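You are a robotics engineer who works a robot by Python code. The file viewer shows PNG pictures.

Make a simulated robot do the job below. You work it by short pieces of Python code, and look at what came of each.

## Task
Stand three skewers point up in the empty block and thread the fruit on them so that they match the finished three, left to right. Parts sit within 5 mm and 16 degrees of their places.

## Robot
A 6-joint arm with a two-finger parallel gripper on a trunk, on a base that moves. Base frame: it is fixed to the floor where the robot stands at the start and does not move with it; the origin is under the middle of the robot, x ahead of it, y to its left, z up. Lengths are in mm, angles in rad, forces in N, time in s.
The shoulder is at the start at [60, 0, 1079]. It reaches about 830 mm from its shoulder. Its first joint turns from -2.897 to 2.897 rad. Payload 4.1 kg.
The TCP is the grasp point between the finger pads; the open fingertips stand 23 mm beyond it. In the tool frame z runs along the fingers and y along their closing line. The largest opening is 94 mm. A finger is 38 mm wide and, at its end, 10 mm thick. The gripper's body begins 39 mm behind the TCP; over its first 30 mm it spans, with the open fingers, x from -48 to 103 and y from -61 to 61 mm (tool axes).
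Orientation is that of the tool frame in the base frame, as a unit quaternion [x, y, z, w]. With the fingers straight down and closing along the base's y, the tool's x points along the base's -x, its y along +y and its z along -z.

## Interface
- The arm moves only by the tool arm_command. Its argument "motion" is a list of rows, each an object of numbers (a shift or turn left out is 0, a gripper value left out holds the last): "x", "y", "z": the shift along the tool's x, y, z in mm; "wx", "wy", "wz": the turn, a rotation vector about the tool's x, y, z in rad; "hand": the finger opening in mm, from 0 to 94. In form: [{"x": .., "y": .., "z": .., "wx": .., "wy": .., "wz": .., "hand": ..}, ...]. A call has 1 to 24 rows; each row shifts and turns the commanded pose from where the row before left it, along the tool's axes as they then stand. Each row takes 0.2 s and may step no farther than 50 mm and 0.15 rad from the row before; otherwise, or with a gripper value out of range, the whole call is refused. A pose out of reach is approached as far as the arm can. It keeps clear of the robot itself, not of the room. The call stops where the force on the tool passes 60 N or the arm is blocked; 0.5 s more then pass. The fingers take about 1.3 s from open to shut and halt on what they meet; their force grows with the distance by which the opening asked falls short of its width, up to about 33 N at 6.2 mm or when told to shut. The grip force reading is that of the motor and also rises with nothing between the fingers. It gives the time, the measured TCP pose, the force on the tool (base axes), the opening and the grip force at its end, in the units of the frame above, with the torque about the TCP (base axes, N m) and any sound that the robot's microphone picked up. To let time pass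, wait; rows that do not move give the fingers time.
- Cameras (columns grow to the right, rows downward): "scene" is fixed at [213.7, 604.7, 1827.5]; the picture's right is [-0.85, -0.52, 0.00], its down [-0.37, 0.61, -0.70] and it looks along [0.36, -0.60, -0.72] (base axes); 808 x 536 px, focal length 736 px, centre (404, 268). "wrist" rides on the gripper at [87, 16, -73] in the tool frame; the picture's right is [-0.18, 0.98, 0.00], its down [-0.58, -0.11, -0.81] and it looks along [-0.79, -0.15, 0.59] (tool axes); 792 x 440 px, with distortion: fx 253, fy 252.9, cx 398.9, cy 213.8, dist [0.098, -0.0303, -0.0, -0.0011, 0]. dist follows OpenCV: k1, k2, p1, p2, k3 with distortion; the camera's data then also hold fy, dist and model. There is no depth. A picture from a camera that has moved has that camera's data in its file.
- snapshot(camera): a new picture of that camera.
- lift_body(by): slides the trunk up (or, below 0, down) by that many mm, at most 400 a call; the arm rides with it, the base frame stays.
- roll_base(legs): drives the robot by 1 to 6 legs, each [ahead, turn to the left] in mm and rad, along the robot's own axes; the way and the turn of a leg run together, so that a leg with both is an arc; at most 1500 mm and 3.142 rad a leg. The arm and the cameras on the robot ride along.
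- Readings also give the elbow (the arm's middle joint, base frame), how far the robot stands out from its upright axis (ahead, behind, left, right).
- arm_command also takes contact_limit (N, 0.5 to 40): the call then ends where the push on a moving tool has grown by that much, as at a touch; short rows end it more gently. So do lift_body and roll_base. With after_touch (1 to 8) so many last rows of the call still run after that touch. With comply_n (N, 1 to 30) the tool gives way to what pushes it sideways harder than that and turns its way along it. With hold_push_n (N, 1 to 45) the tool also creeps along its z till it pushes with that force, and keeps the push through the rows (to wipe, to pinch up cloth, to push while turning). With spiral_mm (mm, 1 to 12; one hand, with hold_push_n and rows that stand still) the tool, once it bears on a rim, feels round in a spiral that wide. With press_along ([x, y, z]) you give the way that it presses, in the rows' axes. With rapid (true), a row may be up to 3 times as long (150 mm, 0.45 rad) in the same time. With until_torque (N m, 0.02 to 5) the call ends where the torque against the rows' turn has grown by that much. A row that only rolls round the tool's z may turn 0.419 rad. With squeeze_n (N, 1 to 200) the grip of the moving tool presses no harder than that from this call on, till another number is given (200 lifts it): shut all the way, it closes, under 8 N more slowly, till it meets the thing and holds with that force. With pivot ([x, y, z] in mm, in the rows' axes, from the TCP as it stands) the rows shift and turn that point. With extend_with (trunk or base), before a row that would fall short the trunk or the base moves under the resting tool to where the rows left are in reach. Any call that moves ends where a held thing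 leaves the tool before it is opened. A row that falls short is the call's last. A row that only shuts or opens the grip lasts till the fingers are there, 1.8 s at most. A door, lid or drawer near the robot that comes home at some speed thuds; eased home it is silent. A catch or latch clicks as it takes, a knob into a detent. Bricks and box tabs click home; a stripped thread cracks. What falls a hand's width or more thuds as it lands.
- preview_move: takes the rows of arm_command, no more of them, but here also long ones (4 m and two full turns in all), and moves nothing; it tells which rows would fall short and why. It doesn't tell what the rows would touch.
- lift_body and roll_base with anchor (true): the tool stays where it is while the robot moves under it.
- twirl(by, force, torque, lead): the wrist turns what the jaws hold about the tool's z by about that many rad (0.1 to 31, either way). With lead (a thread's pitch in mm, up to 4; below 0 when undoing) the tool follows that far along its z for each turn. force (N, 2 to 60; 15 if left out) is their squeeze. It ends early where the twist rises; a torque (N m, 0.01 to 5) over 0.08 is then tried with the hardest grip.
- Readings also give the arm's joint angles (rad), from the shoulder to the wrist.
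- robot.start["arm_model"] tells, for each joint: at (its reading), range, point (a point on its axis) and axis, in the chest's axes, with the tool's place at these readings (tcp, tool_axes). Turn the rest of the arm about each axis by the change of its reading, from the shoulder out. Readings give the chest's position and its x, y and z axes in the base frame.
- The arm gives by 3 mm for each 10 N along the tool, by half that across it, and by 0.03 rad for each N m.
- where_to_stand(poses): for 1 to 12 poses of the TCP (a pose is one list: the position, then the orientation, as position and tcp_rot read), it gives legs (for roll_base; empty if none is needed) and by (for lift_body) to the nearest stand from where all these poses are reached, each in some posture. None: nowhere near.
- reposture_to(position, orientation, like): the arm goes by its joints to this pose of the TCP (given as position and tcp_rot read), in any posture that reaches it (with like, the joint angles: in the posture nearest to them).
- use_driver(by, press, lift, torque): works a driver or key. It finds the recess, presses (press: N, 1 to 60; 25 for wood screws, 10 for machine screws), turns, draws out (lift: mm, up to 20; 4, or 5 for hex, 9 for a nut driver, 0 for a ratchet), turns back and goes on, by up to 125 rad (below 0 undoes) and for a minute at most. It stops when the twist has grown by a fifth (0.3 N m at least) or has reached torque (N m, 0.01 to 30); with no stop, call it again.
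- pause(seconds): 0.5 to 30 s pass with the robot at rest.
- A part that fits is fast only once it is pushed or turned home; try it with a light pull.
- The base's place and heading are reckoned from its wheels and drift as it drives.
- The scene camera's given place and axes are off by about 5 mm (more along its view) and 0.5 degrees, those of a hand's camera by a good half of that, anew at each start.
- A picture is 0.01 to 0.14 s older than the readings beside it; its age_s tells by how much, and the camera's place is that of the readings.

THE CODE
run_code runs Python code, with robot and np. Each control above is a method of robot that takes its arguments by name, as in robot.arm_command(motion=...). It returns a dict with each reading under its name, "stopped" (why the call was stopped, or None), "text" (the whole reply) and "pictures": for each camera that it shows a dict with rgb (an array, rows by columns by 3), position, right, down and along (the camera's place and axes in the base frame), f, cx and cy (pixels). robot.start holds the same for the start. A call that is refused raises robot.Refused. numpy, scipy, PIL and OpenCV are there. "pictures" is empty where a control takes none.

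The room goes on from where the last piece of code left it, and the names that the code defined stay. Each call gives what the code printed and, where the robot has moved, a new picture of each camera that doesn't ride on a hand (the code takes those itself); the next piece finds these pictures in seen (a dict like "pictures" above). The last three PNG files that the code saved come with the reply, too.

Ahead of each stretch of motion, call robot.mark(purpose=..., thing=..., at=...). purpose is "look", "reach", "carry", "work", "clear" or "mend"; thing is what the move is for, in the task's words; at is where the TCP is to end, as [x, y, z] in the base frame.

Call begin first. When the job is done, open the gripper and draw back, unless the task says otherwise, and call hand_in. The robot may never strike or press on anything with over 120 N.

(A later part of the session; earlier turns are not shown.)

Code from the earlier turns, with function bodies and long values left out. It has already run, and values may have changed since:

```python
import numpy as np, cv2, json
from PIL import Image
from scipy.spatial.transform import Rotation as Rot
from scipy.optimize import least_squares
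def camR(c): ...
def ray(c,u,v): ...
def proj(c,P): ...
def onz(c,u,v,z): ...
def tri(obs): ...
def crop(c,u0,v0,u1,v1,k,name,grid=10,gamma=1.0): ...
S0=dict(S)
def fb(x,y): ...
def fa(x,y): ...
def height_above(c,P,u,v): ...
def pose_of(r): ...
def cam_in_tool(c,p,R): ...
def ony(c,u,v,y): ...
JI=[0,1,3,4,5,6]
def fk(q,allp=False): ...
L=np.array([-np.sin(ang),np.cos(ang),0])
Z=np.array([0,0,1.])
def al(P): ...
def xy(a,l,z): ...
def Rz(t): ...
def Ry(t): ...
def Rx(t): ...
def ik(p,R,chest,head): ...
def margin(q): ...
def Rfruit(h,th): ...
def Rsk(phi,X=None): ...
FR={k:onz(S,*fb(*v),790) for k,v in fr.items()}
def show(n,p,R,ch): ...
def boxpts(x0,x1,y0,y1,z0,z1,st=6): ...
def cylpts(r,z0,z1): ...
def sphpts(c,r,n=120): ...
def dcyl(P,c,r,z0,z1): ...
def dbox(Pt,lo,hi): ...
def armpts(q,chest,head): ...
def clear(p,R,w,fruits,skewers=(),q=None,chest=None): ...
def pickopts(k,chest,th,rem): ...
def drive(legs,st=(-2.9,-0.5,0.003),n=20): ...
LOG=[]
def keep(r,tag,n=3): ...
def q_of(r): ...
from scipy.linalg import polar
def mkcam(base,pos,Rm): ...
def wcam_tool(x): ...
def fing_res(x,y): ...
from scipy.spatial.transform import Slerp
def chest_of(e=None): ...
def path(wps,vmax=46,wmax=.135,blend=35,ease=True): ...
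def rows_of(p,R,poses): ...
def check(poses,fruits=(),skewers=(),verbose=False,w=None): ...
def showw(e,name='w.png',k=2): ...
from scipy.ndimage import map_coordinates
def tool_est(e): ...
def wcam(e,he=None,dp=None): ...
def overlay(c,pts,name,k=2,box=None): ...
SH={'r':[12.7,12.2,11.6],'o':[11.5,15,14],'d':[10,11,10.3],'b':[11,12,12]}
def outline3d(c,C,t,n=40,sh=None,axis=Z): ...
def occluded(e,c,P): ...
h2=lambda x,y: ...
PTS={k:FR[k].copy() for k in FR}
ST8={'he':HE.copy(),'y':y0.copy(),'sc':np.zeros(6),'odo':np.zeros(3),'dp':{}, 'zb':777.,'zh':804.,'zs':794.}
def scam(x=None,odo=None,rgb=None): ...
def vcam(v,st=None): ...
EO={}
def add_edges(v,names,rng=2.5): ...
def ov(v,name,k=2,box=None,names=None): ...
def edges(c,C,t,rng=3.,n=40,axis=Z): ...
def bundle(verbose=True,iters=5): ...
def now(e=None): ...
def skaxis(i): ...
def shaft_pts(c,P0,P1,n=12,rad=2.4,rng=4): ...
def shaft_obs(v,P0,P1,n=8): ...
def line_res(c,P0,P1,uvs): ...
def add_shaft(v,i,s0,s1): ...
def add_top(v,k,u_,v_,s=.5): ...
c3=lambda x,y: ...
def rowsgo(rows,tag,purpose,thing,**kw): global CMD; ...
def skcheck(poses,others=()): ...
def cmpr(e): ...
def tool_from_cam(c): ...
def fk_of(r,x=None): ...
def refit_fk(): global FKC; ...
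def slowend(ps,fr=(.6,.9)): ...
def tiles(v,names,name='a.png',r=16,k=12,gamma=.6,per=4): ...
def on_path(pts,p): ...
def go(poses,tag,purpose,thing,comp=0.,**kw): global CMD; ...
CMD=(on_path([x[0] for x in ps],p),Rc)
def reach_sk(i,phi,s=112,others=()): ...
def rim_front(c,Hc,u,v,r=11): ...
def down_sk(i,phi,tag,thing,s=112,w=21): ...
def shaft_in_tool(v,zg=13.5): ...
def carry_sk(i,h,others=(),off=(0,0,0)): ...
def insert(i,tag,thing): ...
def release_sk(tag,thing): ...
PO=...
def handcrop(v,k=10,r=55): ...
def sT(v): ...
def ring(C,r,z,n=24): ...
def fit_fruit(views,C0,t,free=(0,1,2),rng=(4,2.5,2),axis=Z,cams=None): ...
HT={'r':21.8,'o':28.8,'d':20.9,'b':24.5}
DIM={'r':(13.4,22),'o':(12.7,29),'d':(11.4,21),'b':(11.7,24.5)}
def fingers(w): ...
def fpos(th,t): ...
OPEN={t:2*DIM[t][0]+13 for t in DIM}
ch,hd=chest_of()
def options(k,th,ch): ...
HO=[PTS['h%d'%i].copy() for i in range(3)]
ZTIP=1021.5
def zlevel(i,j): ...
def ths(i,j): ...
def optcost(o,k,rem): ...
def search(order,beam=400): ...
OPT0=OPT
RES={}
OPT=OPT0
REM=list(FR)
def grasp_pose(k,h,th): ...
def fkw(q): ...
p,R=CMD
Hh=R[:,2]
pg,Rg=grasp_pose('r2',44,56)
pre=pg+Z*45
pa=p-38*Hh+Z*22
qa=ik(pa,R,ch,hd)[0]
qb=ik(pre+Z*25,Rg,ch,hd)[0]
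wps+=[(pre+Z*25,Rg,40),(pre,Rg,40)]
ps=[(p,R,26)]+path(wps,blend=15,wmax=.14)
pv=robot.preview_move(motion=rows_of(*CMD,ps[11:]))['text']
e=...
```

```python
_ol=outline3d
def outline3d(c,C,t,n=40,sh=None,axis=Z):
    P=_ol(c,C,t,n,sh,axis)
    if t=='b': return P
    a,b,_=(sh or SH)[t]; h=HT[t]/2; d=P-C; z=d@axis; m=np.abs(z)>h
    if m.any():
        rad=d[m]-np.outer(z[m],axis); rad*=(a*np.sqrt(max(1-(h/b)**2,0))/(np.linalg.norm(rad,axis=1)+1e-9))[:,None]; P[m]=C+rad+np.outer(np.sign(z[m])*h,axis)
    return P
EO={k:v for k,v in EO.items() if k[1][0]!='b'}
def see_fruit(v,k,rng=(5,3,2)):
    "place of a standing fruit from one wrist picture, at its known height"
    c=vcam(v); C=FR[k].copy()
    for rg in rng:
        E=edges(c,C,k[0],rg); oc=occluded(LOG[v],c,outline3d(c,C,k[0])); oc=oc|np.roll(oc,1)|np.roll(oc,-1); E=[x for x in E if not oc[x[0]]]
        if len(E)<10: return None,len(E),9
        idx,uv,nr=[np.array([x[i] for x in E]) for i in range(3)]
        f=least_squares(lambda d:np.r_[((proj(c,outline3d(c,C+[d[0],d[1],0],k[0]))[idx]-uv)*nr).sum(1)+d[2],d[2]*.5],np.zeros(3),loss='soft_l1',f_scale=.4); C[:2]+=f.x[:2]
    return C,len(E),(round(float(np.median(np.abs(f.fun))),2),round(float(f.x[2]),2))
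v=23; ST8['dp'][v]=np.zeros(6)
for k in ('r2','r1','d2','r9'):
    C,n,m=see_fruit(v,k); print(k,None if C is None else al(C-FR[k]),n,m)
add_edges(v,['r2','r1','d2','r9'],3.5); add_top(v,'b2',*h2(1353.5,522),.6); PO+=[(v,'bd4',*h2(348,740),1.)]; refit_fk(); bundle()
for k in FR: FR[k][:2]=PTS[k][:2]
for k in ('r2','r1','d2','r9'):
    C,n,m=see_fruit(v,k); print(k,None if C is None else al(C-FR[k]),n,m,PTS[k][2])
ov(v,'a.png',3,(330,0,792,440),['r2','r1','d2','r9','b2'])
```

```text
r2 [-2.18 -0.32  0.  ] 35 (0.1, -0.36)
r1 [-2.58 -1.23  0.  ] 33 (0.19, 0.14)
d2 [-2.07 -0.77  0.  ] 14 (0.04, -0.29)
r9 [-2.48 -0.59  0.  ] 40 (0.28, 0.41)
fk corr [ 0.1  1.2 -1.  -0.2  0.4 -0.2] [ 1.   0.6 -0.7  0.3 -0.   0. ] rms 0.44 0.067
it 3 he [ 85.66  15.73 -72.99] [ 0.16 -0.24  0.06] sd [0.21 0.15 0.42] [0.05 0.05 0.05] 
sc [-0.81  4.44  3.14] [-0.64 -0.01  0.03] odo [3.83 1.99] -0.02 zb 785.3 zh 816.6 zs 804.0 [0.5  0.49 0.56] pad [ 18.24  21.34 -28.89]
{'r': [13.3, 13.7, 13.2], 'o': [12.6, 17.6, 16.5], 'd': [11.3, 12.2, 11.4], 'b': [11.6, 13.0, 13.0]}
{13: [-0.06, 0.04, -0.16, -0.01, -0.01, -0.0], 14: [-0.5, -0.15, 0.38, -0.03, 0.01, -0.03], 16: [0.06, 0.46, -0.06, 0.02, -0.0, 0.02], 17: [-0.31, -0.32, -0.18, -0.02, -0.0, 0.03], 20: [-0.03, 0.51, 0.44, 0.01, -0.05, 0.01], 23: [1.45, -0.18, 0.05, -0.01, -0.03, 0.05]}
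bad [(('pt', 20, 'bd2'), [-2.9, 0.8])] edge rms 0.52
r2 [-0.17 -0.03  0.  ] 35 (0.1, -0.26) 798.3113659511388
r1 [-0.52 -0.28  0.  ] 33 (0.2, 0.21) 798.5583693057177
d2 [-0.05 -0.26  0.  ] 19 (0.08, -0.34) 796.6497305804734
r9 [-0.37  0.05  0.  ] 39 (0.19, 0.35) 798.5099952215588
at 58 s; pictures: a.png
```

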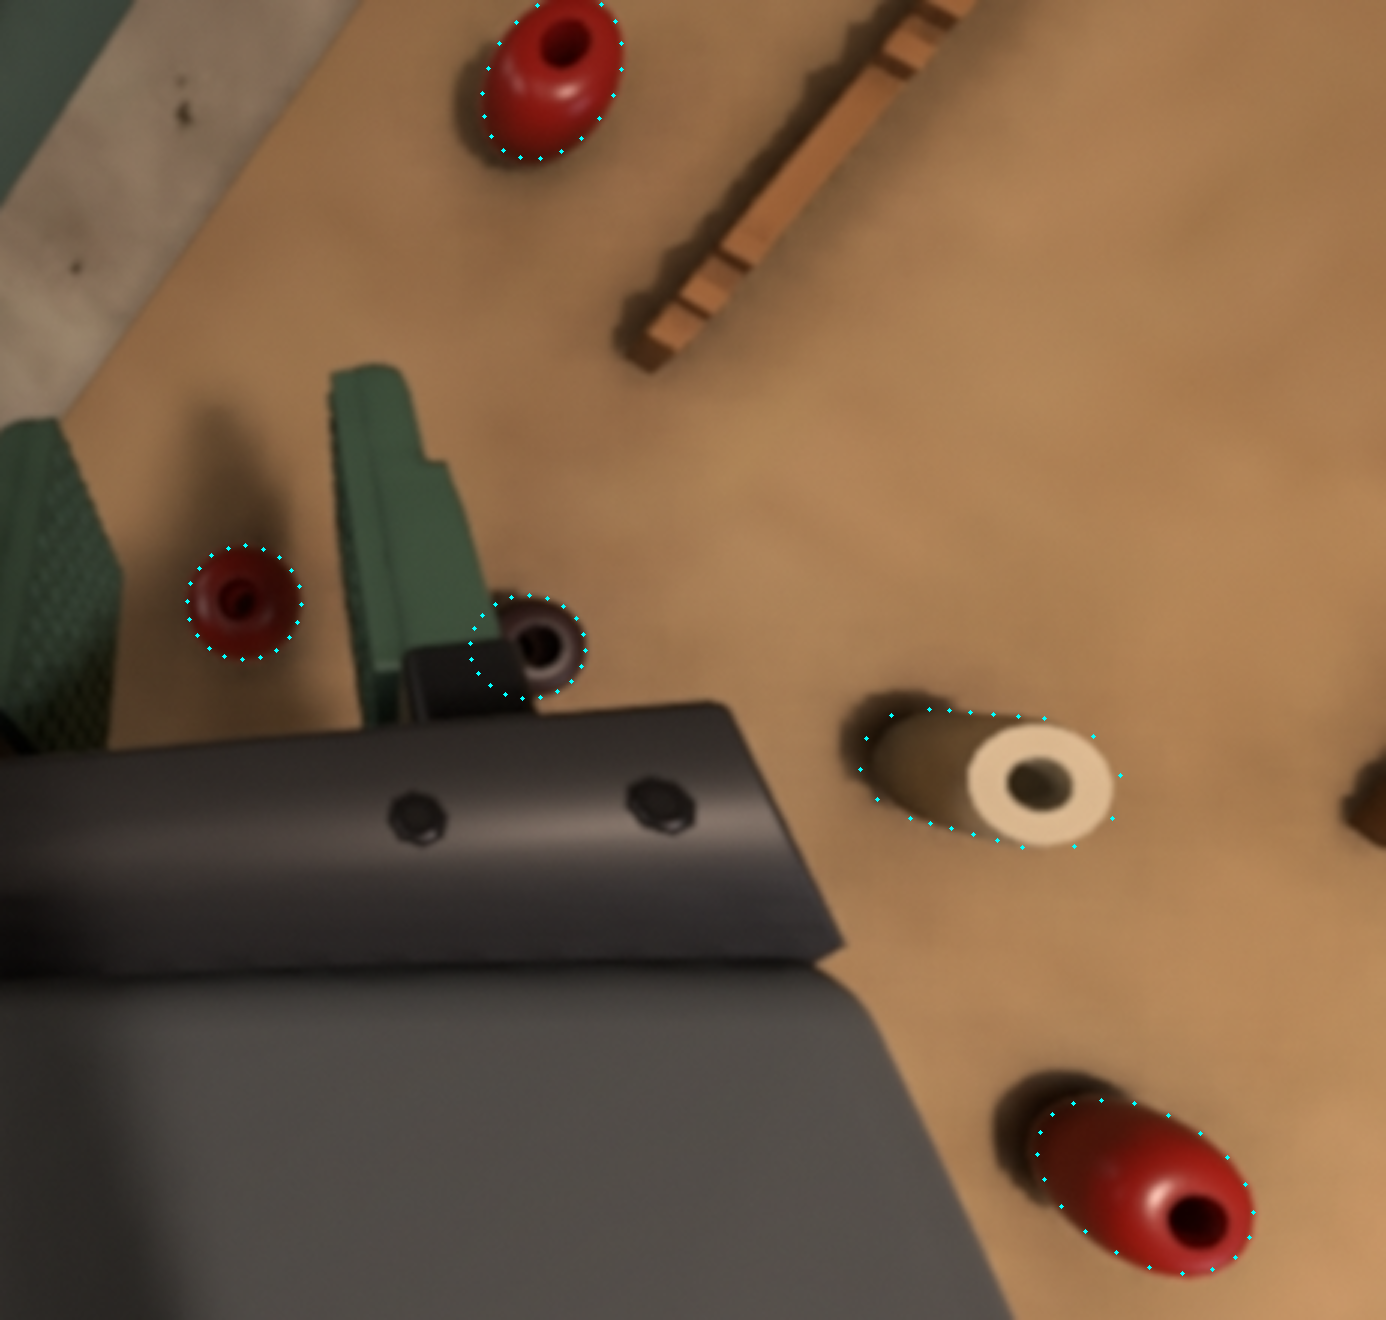

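```python
def descend(k,h,th,thing):
    v=len(LOG)-1; C,n,m=see_fruit(v,k); print('seen',al(C-FR[k]).round(2),n,m); assert n>=14 and m[0]<.6 and np.linalg.norm(C-FR[k])<6
    R=Rfruit(h,th); pg=C-R@fpos(th,k[0]); p,Rn_=now(); w=OPEN[k[0]]
    ps=[(p+(pg-p)*[1,1,0]*min(1,2*f)+(pg-p)*[0,0,1]*f,R,w) for f in (.3,.65,.88,.97,1)]
    check(ps,[j for j in REM if j!=k],(0,1,2))
    e=go(ps,'at_'+k,'reach',thing,comp=1.)
    return offset(k,th)
def offset(k,th):
    v=len(LOG)-1; C,n,m=see_fruit(v,k,(6,3,2)); p,R=now(); d=C-(p+R@fpos(th,k[0])); fw=R[:,2]*[1,1,0]; fw/=np.linalg.norm(fw)
    o=np.array([d@fw,d@R[:,1],d[2]]); print('fruit off (ahead, side, up)',o.round(2),n,m); return o,C
o,C=descend('r2',44,56,'red fruit'); e=LOG[-1]
overlay(vcam(len(LOG)-1),{'_':outline3d(vcam(len(LOG)-1),C,'r',20)},'a.png',4,(280,100,540,270))
```

```text
seen [-0.17 -0.03  0.  ] 35 (0.1, -0.26)
rows 5 joint margin 0.37 jump 0.05 end q [-0.23  0.94  1.95  2.5   0.77  0.18] {'d2': 15, 'r5': 18, 'o3': 24, 'r3': 49, 'b1': 50}
24 at_r2 | at [775.6 274.1 816.6] err [-2.05  0.44 -0.95] [-0.07 -0.03 -0.09] vs cmd [ 0.71  0.82 -0.18] | F [0.  0.5 1.4] w 39.7 gf 0.1 t 58.9
fruit off (ahead, side, up) [0.38 1.33 0.95] 28 (0.21, -0.91)
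at 59 s; pictures: scene, a.png
```

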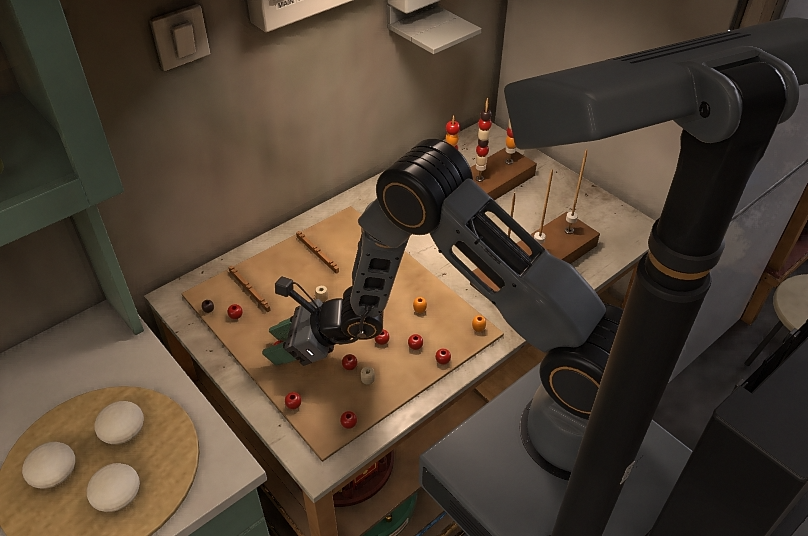

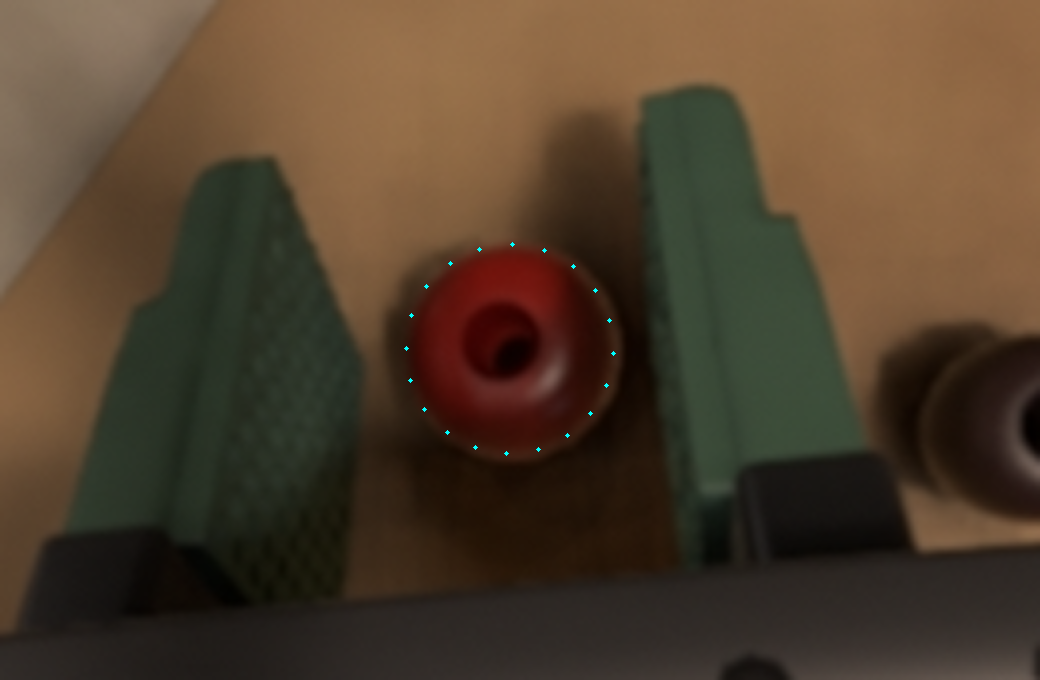

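```python
HTOP={'r':11.0,'o':14.4,'d':10.4,'b':12.2}; RH=4.9
def circ3(C,r,axis,n=32):
    u1=np.cross(axis,[.3,.9,.1]);u1/=np.linalg.norm(u1);u2=np.cross(axis,u1); t=np.linspace(0,2*np.pi,n,endpoint=False)
    return C+r*(np.outer(np.cos(t),u1)+np.outer(np.sin(t),u2))
def fit_hole(c,T0,axis=Z,span=4.,r=RH):
    "centre of the dark opening in the plane through T0"
    g=np.log(cv2.GaussianBlur(c['rgb'].astype(np.float32).sum(2),(0,0),.6)+25)
    u1=np.cross(axis,[.3,.9,.1]);u1/=np.linalg.norm(u1);u2=np.cross(axis,u1)
    ci,co=circ3(np.zeros(3),r-.55,axis),circ3(np.zeros(3),r+.55,axis)
    def score(x):
        T=T0+x[0]*u1+x[1]*u2; a,b=proj(c,T+ci),proj(c,T+co)
        d=map_coordinates(g,b[:,::-1].T,order=1)-map_coordinates(g,a[:,::-1].T,order=1); return np.mean(np.sign(d)*np.sqrt(np.abs(d)))
    best=np.zeros(2)
    for st,sp in ((.5,span),(.1,.5)):
        G=[best+[x,y] for x in np.arange(-sp,sp+.01,st) for y in np.arange(-sp,sp+.01,st)]; sc_=[score(x) for x in G]; best=G[int(np.argmax(sc_))]
    return T0+best[0]*u1+best[1]*u2,round(float(max(sc_)),2)
def see2(v,k,span=4.):
    c=vcam(v); C,n,m=see_fruit(v,k,(6,3,2)); C0=FR[k] if C is None else C
    T,s=fit_hole(c,C0+Z*HTOP[k[0]],span=span); return C0,T-Z*HTOP[k[0]],n,m,s
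for v in (23,24):
    C,Hc,n,m,s=see2(v,'r2'); p,R=now(LOG[v]); print(v,'hole-outline',R.T@(Hc-C),s,'side',(Hc-p)@R[:,1])
for k in ('r1','r9','d2','b2'):
    C,Hc,n,m,s=see2(23,k); print(k,al(Hc-C),al(C-FR[k]),n,m,s)
C,Hc,n,m,s=see2(24,'r2')
overlay(vcam(24),{'_':np.vstack([outline3d(vcam(24),Hc,'r',20),circ3(Hc+Z*11,RH,Z,12),circ3(Hc-Z*11,RH,Z,12)])},'a.png',10,(365,145,455,230))
```

```text
23 hole-outline [0.   0.14 0.  ] 0.55 side -1.9768039502610166
24 hole-outline [-0.19  0.36 -0.29] 0.69 side 1.6928543325850036
r1 [-0.2  0.1  0. ] [-0.52 -0.28  0.  ] 33 (0.2, 0.21) 0.61
r9 [-0.1  0.3  0. ] [-0.37  0.05  0.  ] 39 (0.19, 0.35) 0.82
d2 [0.2 0.2 0. ] [-0.05 -0.26  0.  ] 19 (0.08, -0.34) 0.54
b2 [ 0.5 -0.7  0. ] [-0.67  0.88  0.  ] 15 (0.08, -1.83) 0.77
at 59 s; pictures: a.png
```

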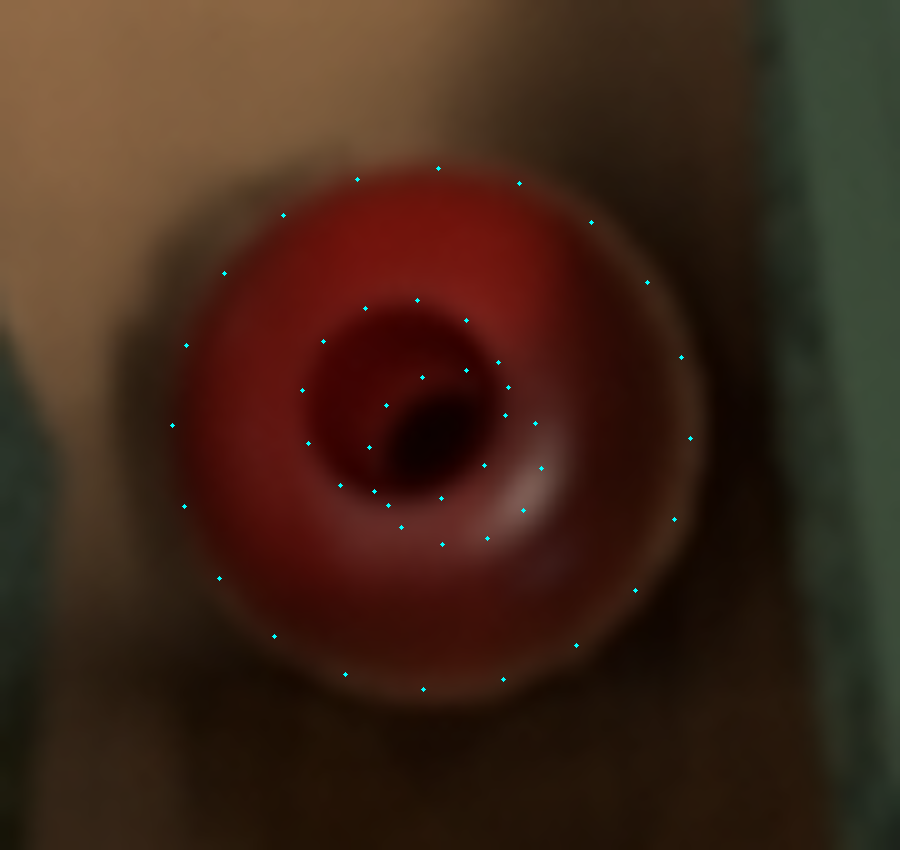

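```python
def held(v,t,th,F0=None,span=4.):
    "top hole and outline centre of the held fruit, in the tool frame"
    c=wcam_tool(ST8['he']); c['rgb']=LOG[v]['wrist']['rgb']; a=np.radians(th); up=np.array([np.sin(a),0,-np.cos(a)]); fw=np.array([np.cos(a),0,np.sin(a)])
    F0=fpos(th,t) if F0 is None else F0
    T,s=fit_hole(c,F0+up*HTOP[t],up,span); d=T-up*HTOP[t]-F0
    print('held: hole off (ahead, side)',np.round([d@fw,d[1]],2),s); return T-up*HTOP[t],c,up,fw
def heldpic(v,t,th,F,name='a.png',k=8,extra=None):
    c=wcam_tool(ST8['he']); c['rgb']=LOG[v]['wrist']['rgb']; c['rgb']=(255*(c['rgb']/255.)**.7).astype(np.uint8); a=np.radians(th); up=np.array([np.sin(a),0,-np.cos(a)])
    uv=proj(c,F); u0,v0=int(uv[0]),int(uv[1]); pts={'_':np.vstack([circ3(F,DIM[t][0],up,20),circ3(F+up*HTOP[t],RH,up,12)])}
    if extra: pts.update(extra)
    overlay(c,pts,name,k,(u0-55,v0-55,u0+55,v0+45))
e=rowsgo([{'y':1.6,'hand':36},{'hand':0}],'grip_r2','reach','red fruit',squeeze_n=5)
F,c,up,fw=held(25,'r',56); heldpic(25,'r',56,F)
```

```text
25 grip_r2 stopped: None | at [777.1 273.2 816.6] vs cmd [ 1.07  1.07 -0.2 ] | F [0.5 0.1 0.9] w 27.0 gf 3.5 t 60.4
held: hole off (ahead, side) [-0.4 -0.3] 0.62
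at 60 s; pictures: scene, a.png
```

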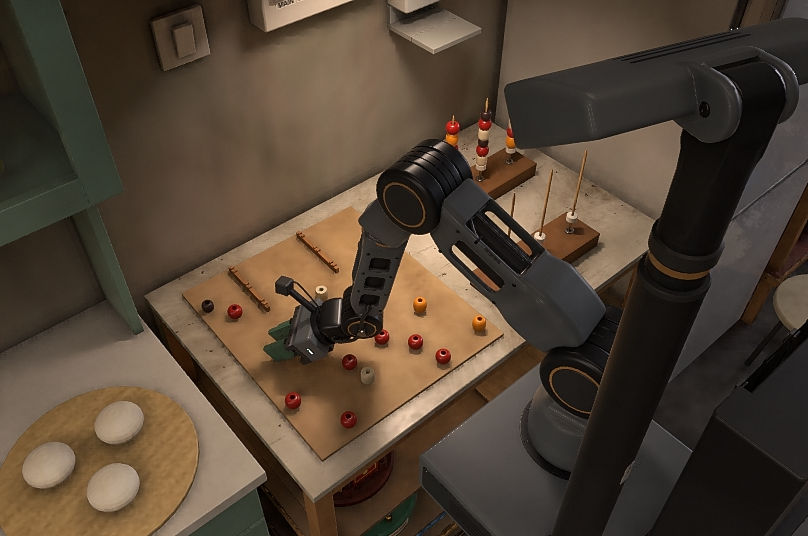

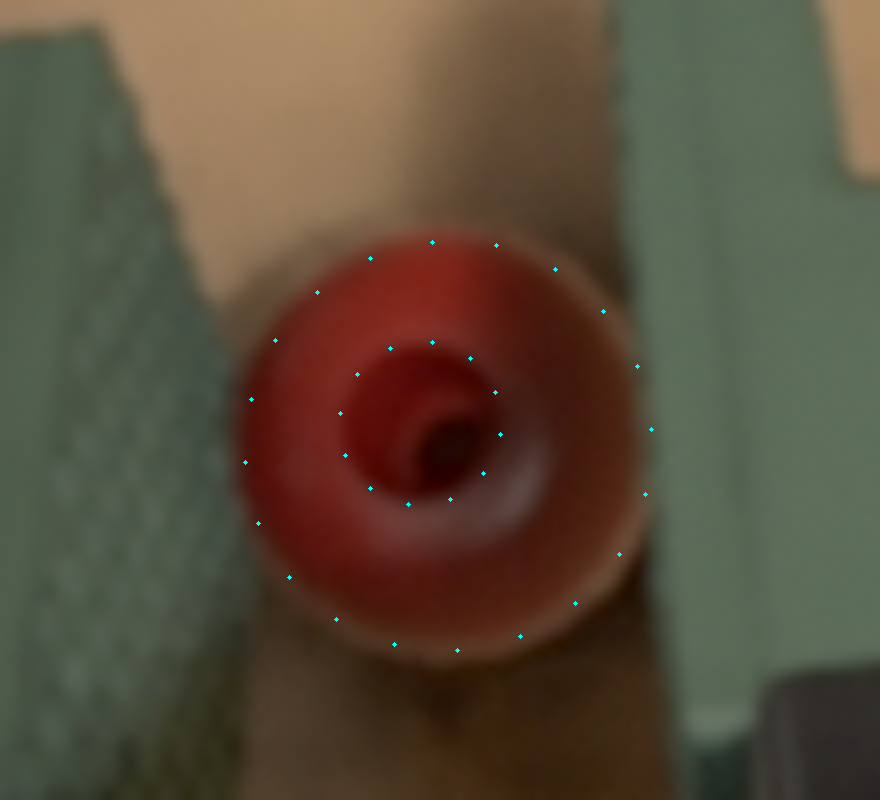

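```python
HO=[PTS['h%d'%i].copy() for i in range(3)]
TIP=[np.r_[H[:2],ZTIP] for H in HO]
HTH={56:[10,6,4],46:[12,8,6],35:[18,14,12]}
def fwd(R): f=R[:,2]*[1,1,0]; return f/np.linalg.norm(f)
def slerp(R0_,R1,f): return Slerp([0,1],Rot.from_matrix([R0_,R1]))(f).as_matrix()
def carry_path(i,k,th,F):
    p,R=CMD; Rt=Rfruit(HTH[th][i],th); fw=fwd(Rt); end=TIP[i]+Z*(HT[k[0]]/2+17)-27*fw-Rt@F
    side=TIP[0]+Z*(HT[k[0]]/2+19)-27*fw-Rt@F+75*L
    up=p+Z*50
    wps=[(p,R,0),(up,R,0)]
    mid=up+(side-up)*.45; mid[2]=up[2]+(side[2]-up[2])*.72
    wps+=[(mid,slerp(R,Rt,.4),0),(side,slerp(R,Rt,.85 if i==0 else .7),0),(end,Rt,0)]
    ps=slowend(path(wps,blend=30),(.7,))
    return ps
def check2(ps,w,fruits,sks=(0,1,2)): check([(P,Q,w if (h is None or h==0) else h) for P,Q,h in ps],fruits,sks)
REM.remove('r2')
ps=carry_path(0,'r2',56,F); check2(ps,27,REM); pv=robot.preview_move(motion=rows_of(*CMD,ps))['text']; print(pv); assert 'every row' in pv
e=go(ps,'near_0_0','carry','red fruit'); showw(e)
```

```text
rows 15 joint margin 0.04 jump 0.15 end q [0.98 0.06 2.33 1.4  0.88 0.95] {'d2': 24, 'sk0': 30, 'o3': 34, 'r5': 35, 'r3': 57}
every row is in reach
26 near_0_0 | at [ 610.8 -152.9 1066.1] err [-1.53  0.6  -2.3 ] [-0.02 -0.17 -0.13] vs cmd [-1.53  0.6  -2.3 ] | F [-0.9  0.3  0. ] w 27.0 gf 2.9 t 63.8
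at 64 s; pictures: scene, w.png
```

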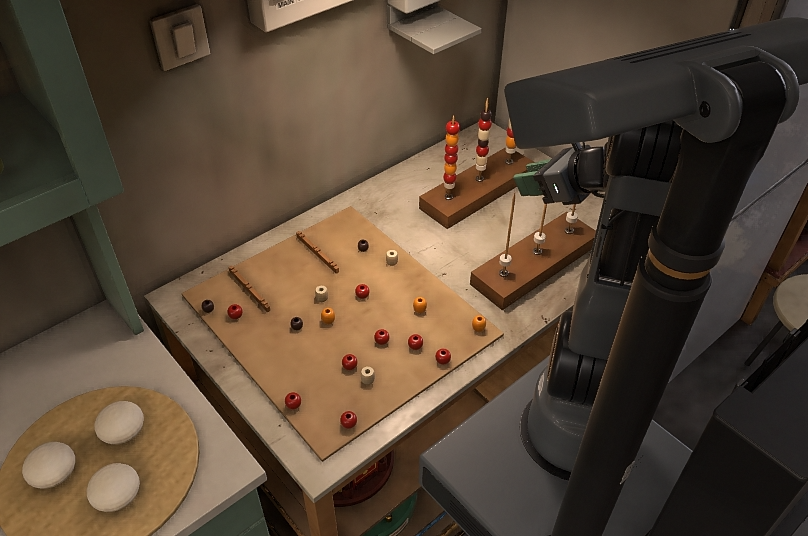

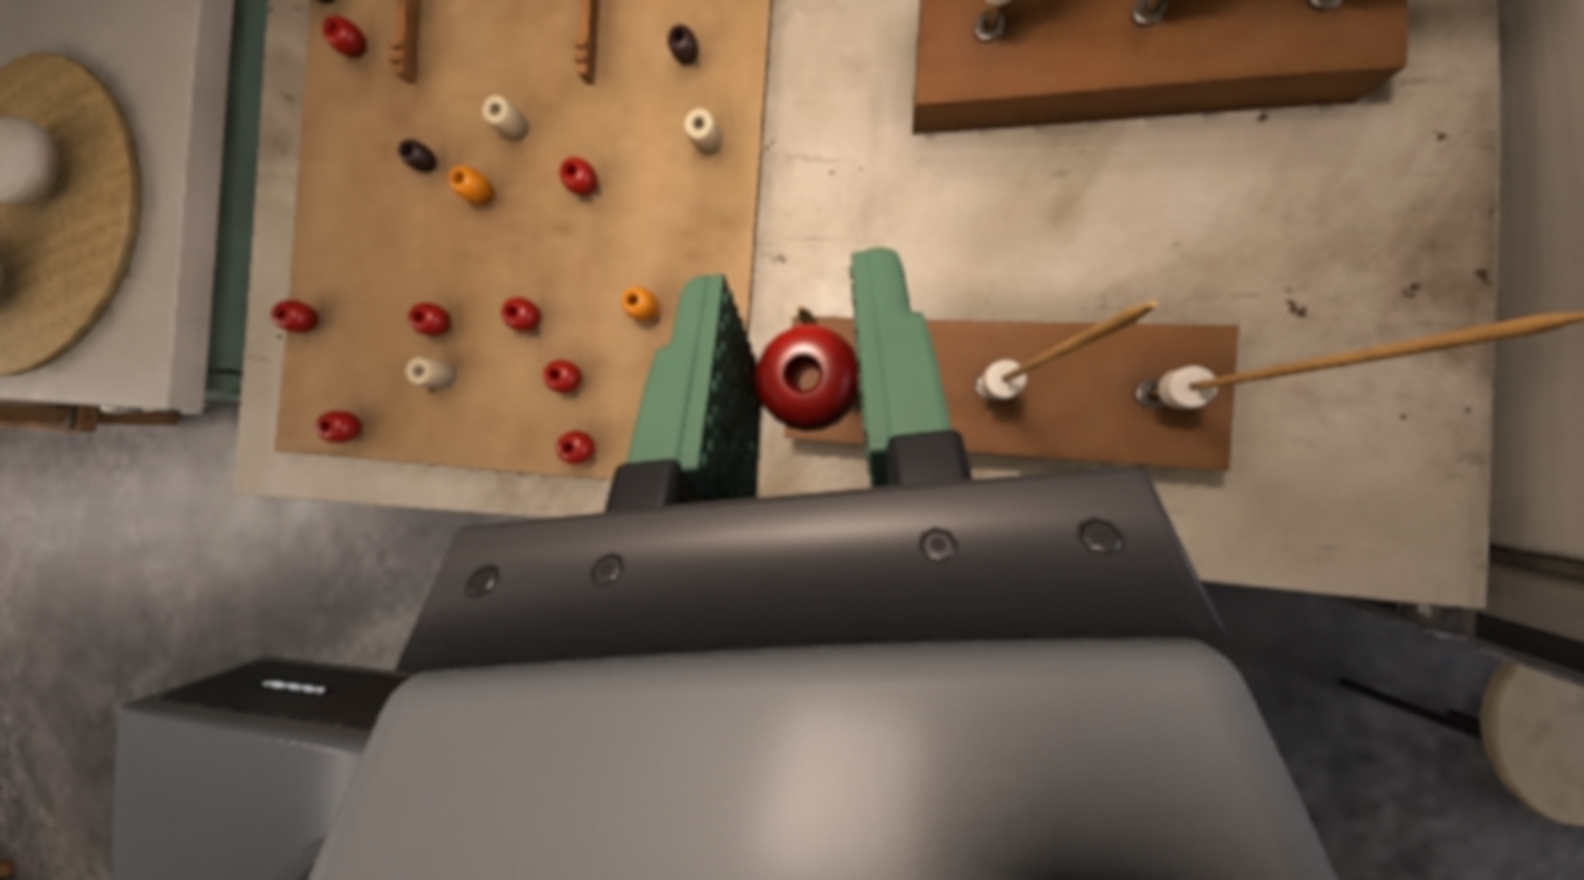

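```python
v=26; ST8['dp'][v]=np.zeros(6)
F2,c,up,fw=held(v,'r',56); 
add_edges(v,[k for k in REM if k[0]!='b' and k not in('d1','o1')],3); PO+=[(v,'c3',*h2(1228,470),.6),(v,'c4',*h2(1238,326),.6),(v,'cm2',*h2(915,105),.7)]; bundle()
for k in REM: FR[k][:2]=PTS[k][:2]
HO=[PTS['h%d'%i].copy() for i in range(3)]; TIP=[np.r_[H[:2],ZTIP] for H in HO]
p,R=now(); heldpic(v,'r',56,F2,extra={'t':R.T@(TIP[0]-p)})
tiles(v,[TIP[0],TIP[1],TIP[2]],'b.png',k=14,per=3); b1=np.array(Image.open('b.png'))
S0b=S0['rgb']; S0['rgb']=LOG[v]['scene']['rgb']; tiles('S',[TIP[0]],'b.png',k=14); b2=np.array(Image.open('b.png')); S0['rgb']=LOG[23]['scene']['rgb']; tiles('S',[TIP[1],TIP[2]],'b.png',k=14); b3=np.array(Image.open('b.png')); S0['rgb']=S0b
Image.fromarray(np.vstack([b1,np.hstack([b2,b3])])).save('b.png')
```

```text
held: hole off (ahead, side) [-0.49 -0.28] 0.7
it 3 he [ 85.59  15.82 -73.3 ] [ 0.17 -0.21  0.1 ] sd [0.2  0.14 0.36] [0.04 0.05 0.04] 
sc [-1.02  3.78  1.94] [-0.66 -0.04  0.02] odo [4.31 2.61] -0.03 zb 785.6 zh 816.8 zs 804.3 [0.45 0.48 0.52] pad [ 18.21  21.09 -29.15]
{'r': [13.2, 13.6, 13.1], 'o': [12.6, 17.5, 16.4], 'd': [11.3, 12.2, 11.4], 'b': [11.6, 13.0, 13.0]}
{14: [-0.5, -0.15, 0.36, -0.02, 0.01, -0.03], 16: [0.05, 0.44, -0.1, 0.03, -0.0, 0.02], 17: [-0.4, -0.35, -0.19, -0.02, -0.0, 0.03], 20: [-0.05, 0.47, 0.39, 0.01, -0.05, 0.01], 23: [1.64, -0.19, 0.04, -0.01, -0.04, 0.04], 26: [-0.04, -0.26, 0.39, 0.0, -0.02, -0.01]}
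bad [(('pt', 20, 'bd2'), [-2.8, 0.6])] edge rms 0.5
at 64 s; pictures: a.png, b.png
```

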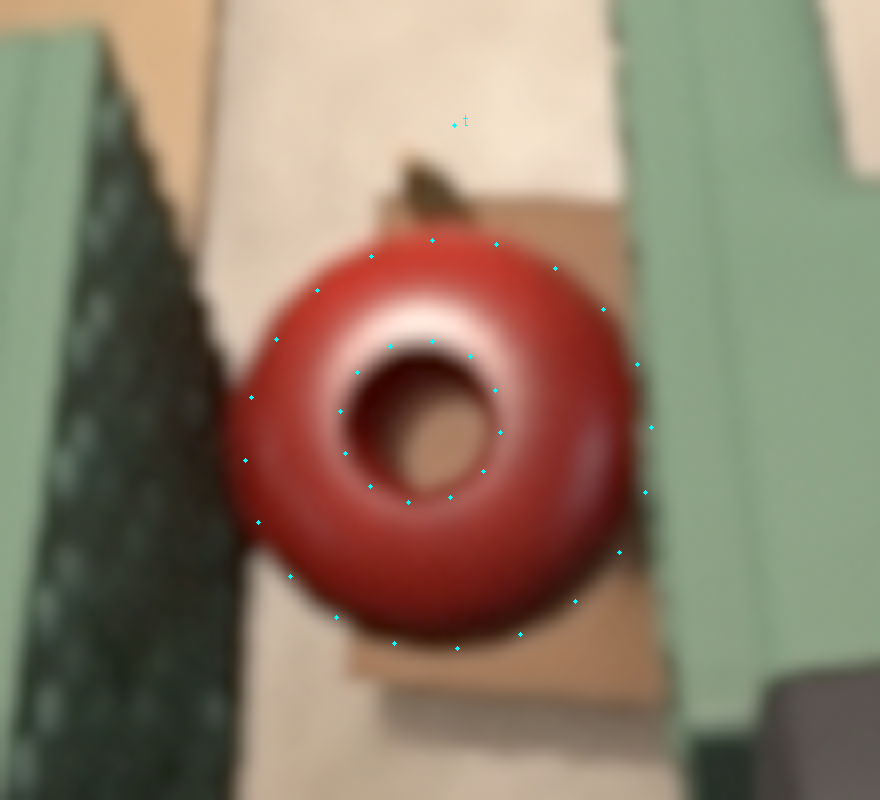

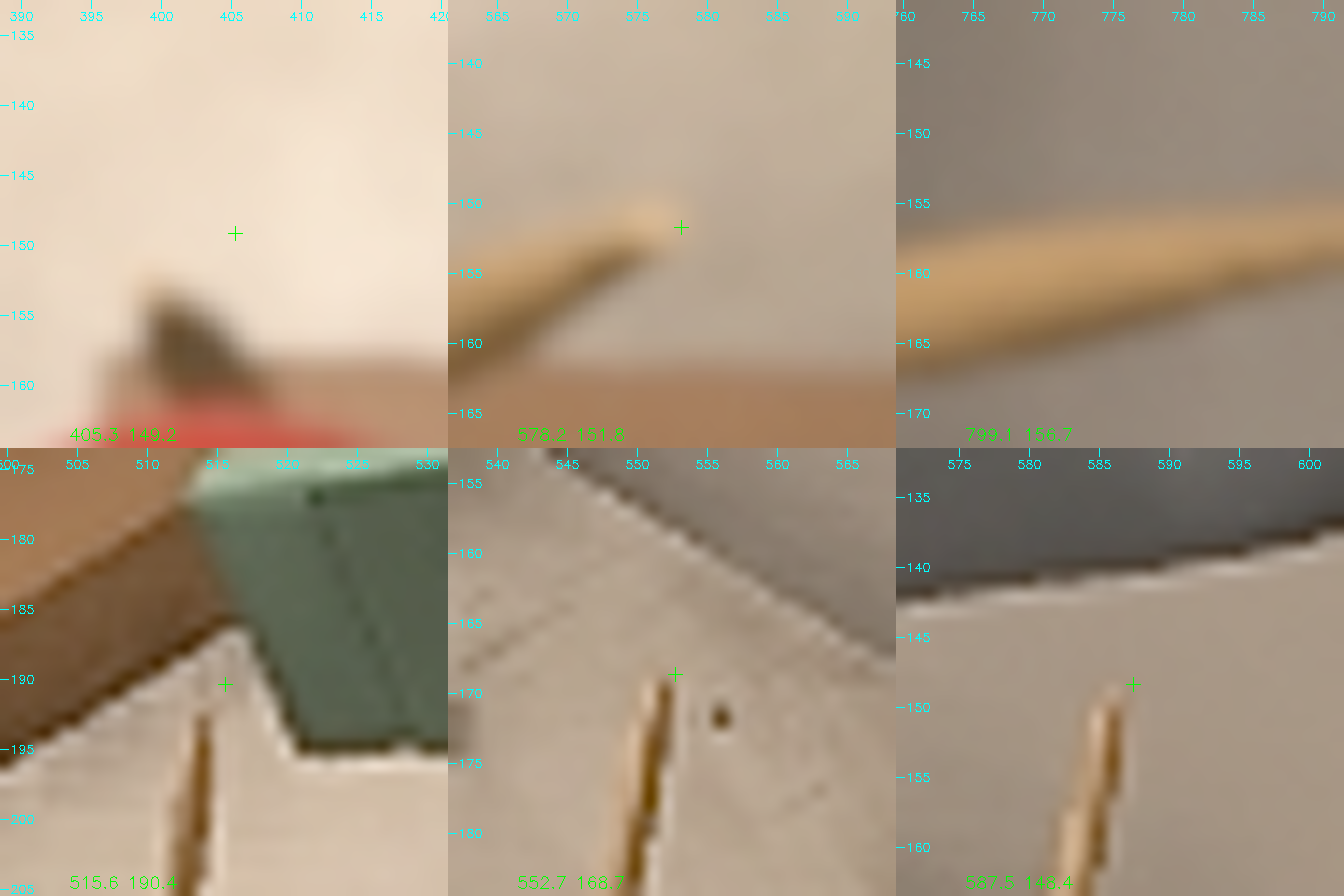

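```python
print(al(tri([(vcam(26),399.7,153.3),(vcam('S'),513.7,191.6)])[0]-TIP[0]),tri([(vcam(26),399.7,153.3),(vcam('S'),513.7,191.6)])[1])
print(al(tri([(vcam(26),576.5,151.5),(vcam('S'),551.6,168.9)])[0]-TIP[1]))
ZTIP=1021.; TIP[0]=onz(vcam(26),399.7,153.3,ZTIP); TIP[1]=onz(vcam(26),576.5,151.5,ZTIP); print(al(TIP[0]-HO[0]))
def axis_at(i,z): return HO[i]+(TIP[i]-HO[i])*min(1,(z-HO[i][2]+10)/(ZTIP-HO[i][2]+10))*[1,1,0]+Z*(z-HO[i][2])
def over(i,k,th,F,gap=5):
    p,R=now(); Rt=CMD[1]; end=TIP[i]+Z*(HT[k[0]]/2+gap)-R@F
    ps=[(p+(end-p)*[f,f,g],Rt,0) for f,g in ((.45,.15),(.85,.5),(.98,.85),(1,1))]
    e=go(ps,'over_%s'%k,'carry',NAME[k[0]],comp=.5); p,R=now(); d=p+R@F-TIP[i]; print('fruit-tip',al(d).round(2)); return d
NAME={'r':'red fruit','o':'orange fruit','d':'dark fruit','b':'banana piece'}
d=over(0,'r2',56,F2); p,R=now(); heldpic(27,'r',56,F2,extra={'t':R.T@(TIP[0]-p)}); cmpr(LOG[-1])
```

```text
[-1.18  4.11 -0.7 ] [1.3766117439176386, 1.3766117439174728]
[ 0.78  0.98 -0.52]
[ -2.54   3.47 204.22]
27 over_r2 | at [ 638.1 -143.8 1056.4] err [1.71 1.19 0.55] [-0.02 -0.14 -0.15] vs cmd [ 0.97  1.36 -0.4 ] | F [-0.3  0.1  0.3] w 27.0 gf 3.4 t 65.0
fruit-tip [ 1.7   1.19 16.45]
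cam [ 1.87  1.51 -1.48] [-0.06 -0.13 -0.04]
tcp [-0.1   1.36  0.01] [-0.06 -0.13 -0.31]
fk [1.15 1.21 0.27] [ 0.06 -0.15 -0.1 ]
at 65 s; pictures: scene, a.png
```

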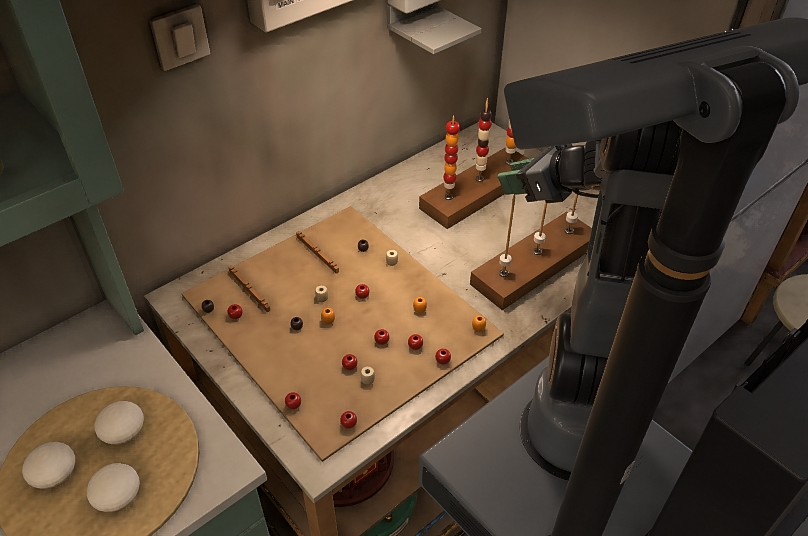

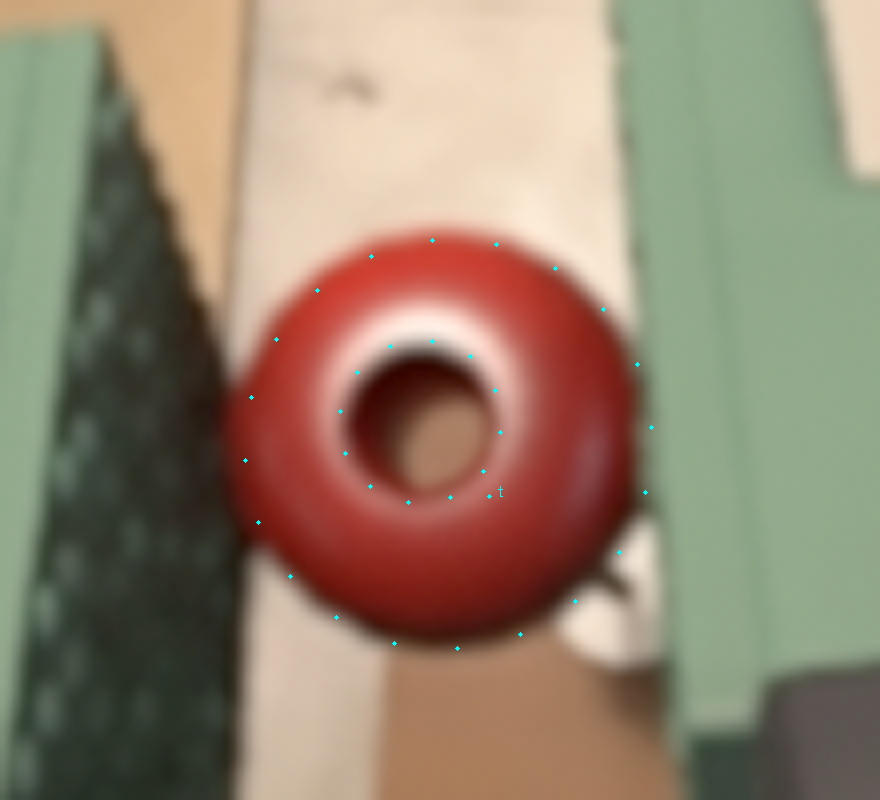

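```python
def q_for(p,R,q0,r):
    rr=dict(r)
    def res(q):
        ja=np.zeros(7); ja[JI]=q; rr['joint angles']=ja; pf,Rf=fk_of(rr); return np.r_[pf-p,Rot.from_matrix(Rf@R.T).as_rotvec()*300]
    return least_squares(res,q0).x
prev=None
for v in range(4,len(LOG)):
    g=LOG[v]; q=q_of(g['r']); qc=q_for(*g['cmd'],q,g['r'])
    print(v,g['tag'].ljust(9),'err',((q-qc)*1000).round(1),'  dq',None if prev is None else ((qc-prev)*1000).round()); prev=qc
```

```text
4 at3       err [-3.   3.2 -7.6 -6.7  7.   5.6]   dq None
5 grip3     err [ 0.8  1.7  0.   4.  -2.1 -6.8]   dq [ 0.  1. -4.  0.  2. -1.]
6 look_h2   err [-9.   5.6 -0.2 11.2  6.3  1. ]   dq [  616.  -286.   852. -2177.   725.  1144.]
7 over_h2   err [-7.2  2.6 -2.5 11.6  2.8  0.5]   dq [ 179.  102.  -67. -183.  -11.   58.]
8 rim_h2    err [-4.1  2.5  2.3  2.4  2.9  4.6]   dq [ 11.  11.  -8. -15.  -0.   3.]
9 ins_h2    err [-2.7  1.4 -0.3  0.1  1.2  3. ]   dq [ -1. 100. -55.  -4.  34.  30.]
10 clear_h2  err [-6.5  0.3  2.4  3.6  4.5 -2.4]   dq [-146. -123.  230.  139.   91.   61.]
11 pre2      err [ -0.3   6.9 -13.7  -2.2   5.9   1.9]   dq [ -634.   164. -1004.  2205.  -907. -1301.]
12 at2       err [  1.   12.9 -22.9  -0.4  15.2  -1.3]   dq [   4.  129. -127.    1.   -2.   -4.]
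13 grip2     err [ -0.7  11.6 -22.   -0.7  12.7   0.5]   dq [-0. -5. 11. -1. -6.  1.]
14 over_h1   err [ 2.   2.4 -0.2 -6.6  2.2  2.1]   dq [  547.  -369.  1141. -2115.   889.  1253.]
15 ins_h1    err [-2.3  3.1  1.1  1.   6.6 -3.5]   dq [ -5. 126. -62.   1.  38.  52.]
16 clear_h1  err [-4.8 -2.9  2.6  3.1 -1.   2. ]   dq [-188. -123.  168.  186.   33.   33.]
17 pre1      err [ -4.   11.4 -20.  -11.7  10.6  12. ]   dq [ -352.   361. -1326.  1892. -1012. -1317.]
18 at1       err [ -0.8  20.1 -37.5  -7.5  18.    5.9]   dq [   6.  162. -210.   13.   47.  -19.]
19 grip1     err [ -0.8  20.1 -35.5  -5.7  18.    6. ]   dq [-0. -0.  0.  0. -0. -0.]
20 over_h0   err [-2.3  6.5 -5.9  1.9  3.4 -3.2]   dq [  251.  -553.  1521. -1809.   954.  1292.]
21 ins_h0    err [-3.   1.8 -4.6  1.7  1.4 -5.4]   dq [  1. 134. -62.  -2.  24.  67.]
22 clear_h0  err [-3.2  3.9 -1.6  2.5 -4.6  4.1]   dq [-188. -297.    8. 1233. -271.   72.]
23 pre_r2    err [-1.4 -0.1 -5.   2.2 -3.6  0.5]   dq [-182.  168. -186. 3124. -582.  189.]
24 at_r2     err [-3.3  0.6 -3.5  6.8 -4.2 -1.4]   dq [ -1. 133. -48.  58.  67. -78.]
25 grip_r2   err [-3.9  2.1 -5.7  3.3 -4.8  2.7]   dq [ 4.  1. -3. -6. -1.  3.]
26 near_0_0  err [  3.3  -1.    8.    8.9   1.4 -14.2]   dq [ 1213.  -875.   359. -1107.   101.   777.]
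27 over_r2   err [-4.7 -1.1  2.   8.  -2.4 -2. ]   dq [-79.  49. -16.  81. -57. -34.]
at 65 s; pictures: none, as the robot has not moved
```

```python
BIAS=xy(1.1,1.2,-.6)
def down_path(i,F,zs,gain=.6):
    "commanded poses that put the held fruit's centre on the skewer's axis at heights zs"
    p,R=now(); err=BIAS+gain*(p-CMD[0]-BIAS); return [(axis_at(i,z)-R@F-err,CMD[1],0) for z in zs]
p,R=now(); z0=(p+R@F2)[2]
ps=down_path(0,F2,[z0-1.5,z0-4,z0-8,z0-13,z0-18,z0-23,z0-28,z0-33])
e=go(ps,'enter_r2','carry','red fruit',contact_limit=3); p,R=now(); print(al(p+R@F2-axis_at(0,(p+R@F2)[2])))
F3,*_=held(28,'r',56); heldpic(28,'r',56,F2,extra={'t':R.T@(TIP[0]-p)})
```

```text
28 enter_r2 | at [ 638.5 -145.1 1024.7] err [2.98 1.42 0.81] [-0.06 -0.13 -0.22] vs cmd [2.98 1.42 0.81] | F [0.6 0.1 0. ] w 27.0 gf 3.6 t 67.0
[1.97 0.08 0.  ]
held: hole off (ahead, side) [-0.52 -0.37] 0.76
at 67 s; pictures: scene, a.png
```

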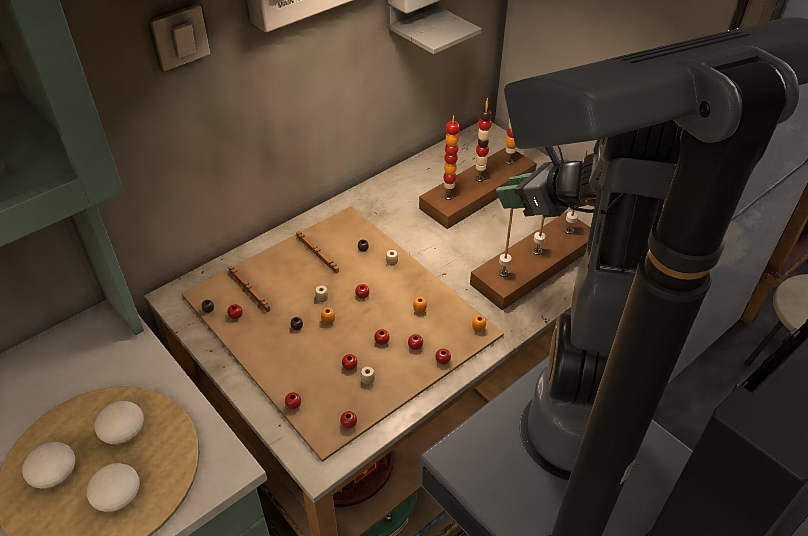

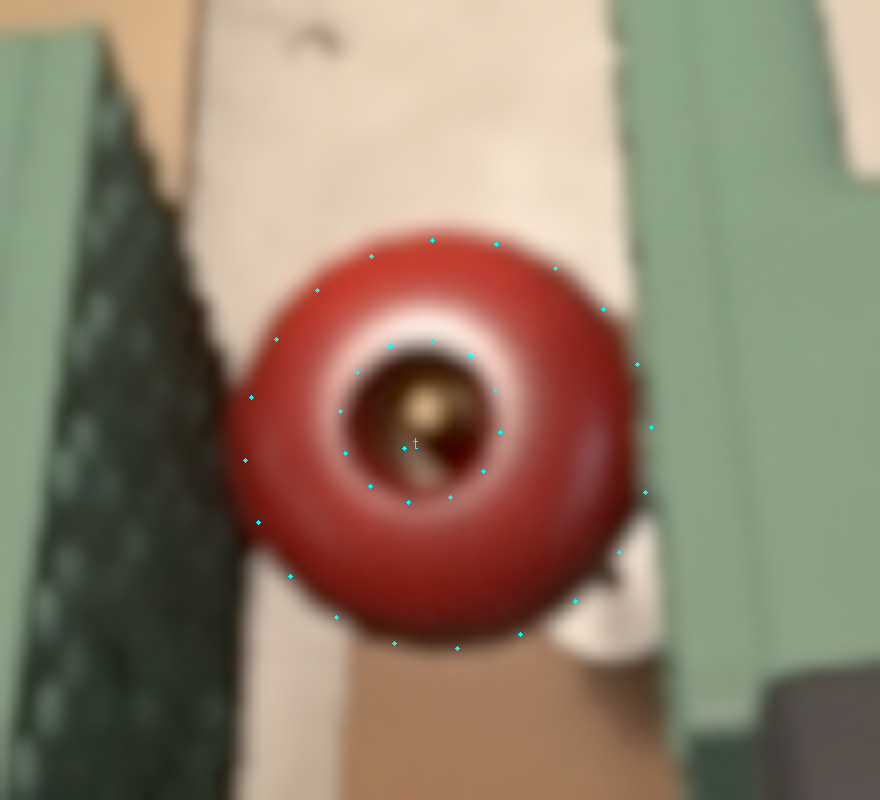

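```python
def slide_path(i,F,zend,gain=.6,pre=()):
    p,R=now(); err=BIAS+gain*(p-CMD[0]-BIAS); z0=(p+R@F)[2]
    zs=list(pre); z=zs[-1] if zs else z0; n=max(1,int(np.ceil((z-zend-6)/16)))
    if z>zend+8: zs+=list(np.linspace(z,zend+6,n+1)[1:])
    zs+=[zend+3,zend+1,zend-.7,zend-2.2]
    out=[]
    for z in zs:
        f=np.clip((ZTIP-8-z)/50,0,1)*.7; P=axis_at(i,z)*(1-f)+np.r_[HO[i][:2],z]*f
        out.append((P-R@F-err,CMD[1],0))
    return out
ps=slide_path(0,F2,zlevel(0,0)); check2(ps,27,REM,(1,2))
e=go(ps,'seat_r2','carry','red fruit',contact_limit=3); p,R=now(); print('centre z',(p+R@F2)[2],zlevel(0,0),al(p+R@F2-HO[0]))
F3,*_=held(29,'r',56); showw(e)
```

```text
Traceback (most recent call last):
  File "code66", line 12, in <module>
    ps=slide_path(0,F2,zlevel(0,0)); check2(ps,27,REM,(1,2))
                                     ~~~~~~^^^^^^^^^^^^^^^^^
  File "code61", line 16, in check2
    def check2(ps,w,fruits,sks=(0,1,2)): check([(P,Q,w if (h is None or h==0) else h) for P,Q,h in ps],fruits,sks)
                                         ~~~~~^^^^^^^^^^^^^^^^^^^^^^^^^^^^^^^^^^^^^^^^^^^^^^^^^^^^^^^^^^^^^^^^^^^^
  File "code12", line 33, in check
    s=ik(P,Q,ch,hd)
  File "code7", line 14, in ik
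    q2=t1-b1; q3=g+b1-b2
                 ~~~~^~~
ValueError: operands could not be broadcast together with shapes (448,1344,3) (448,448,3)
at 67 s; pictures: none, as the robot has not moved
```

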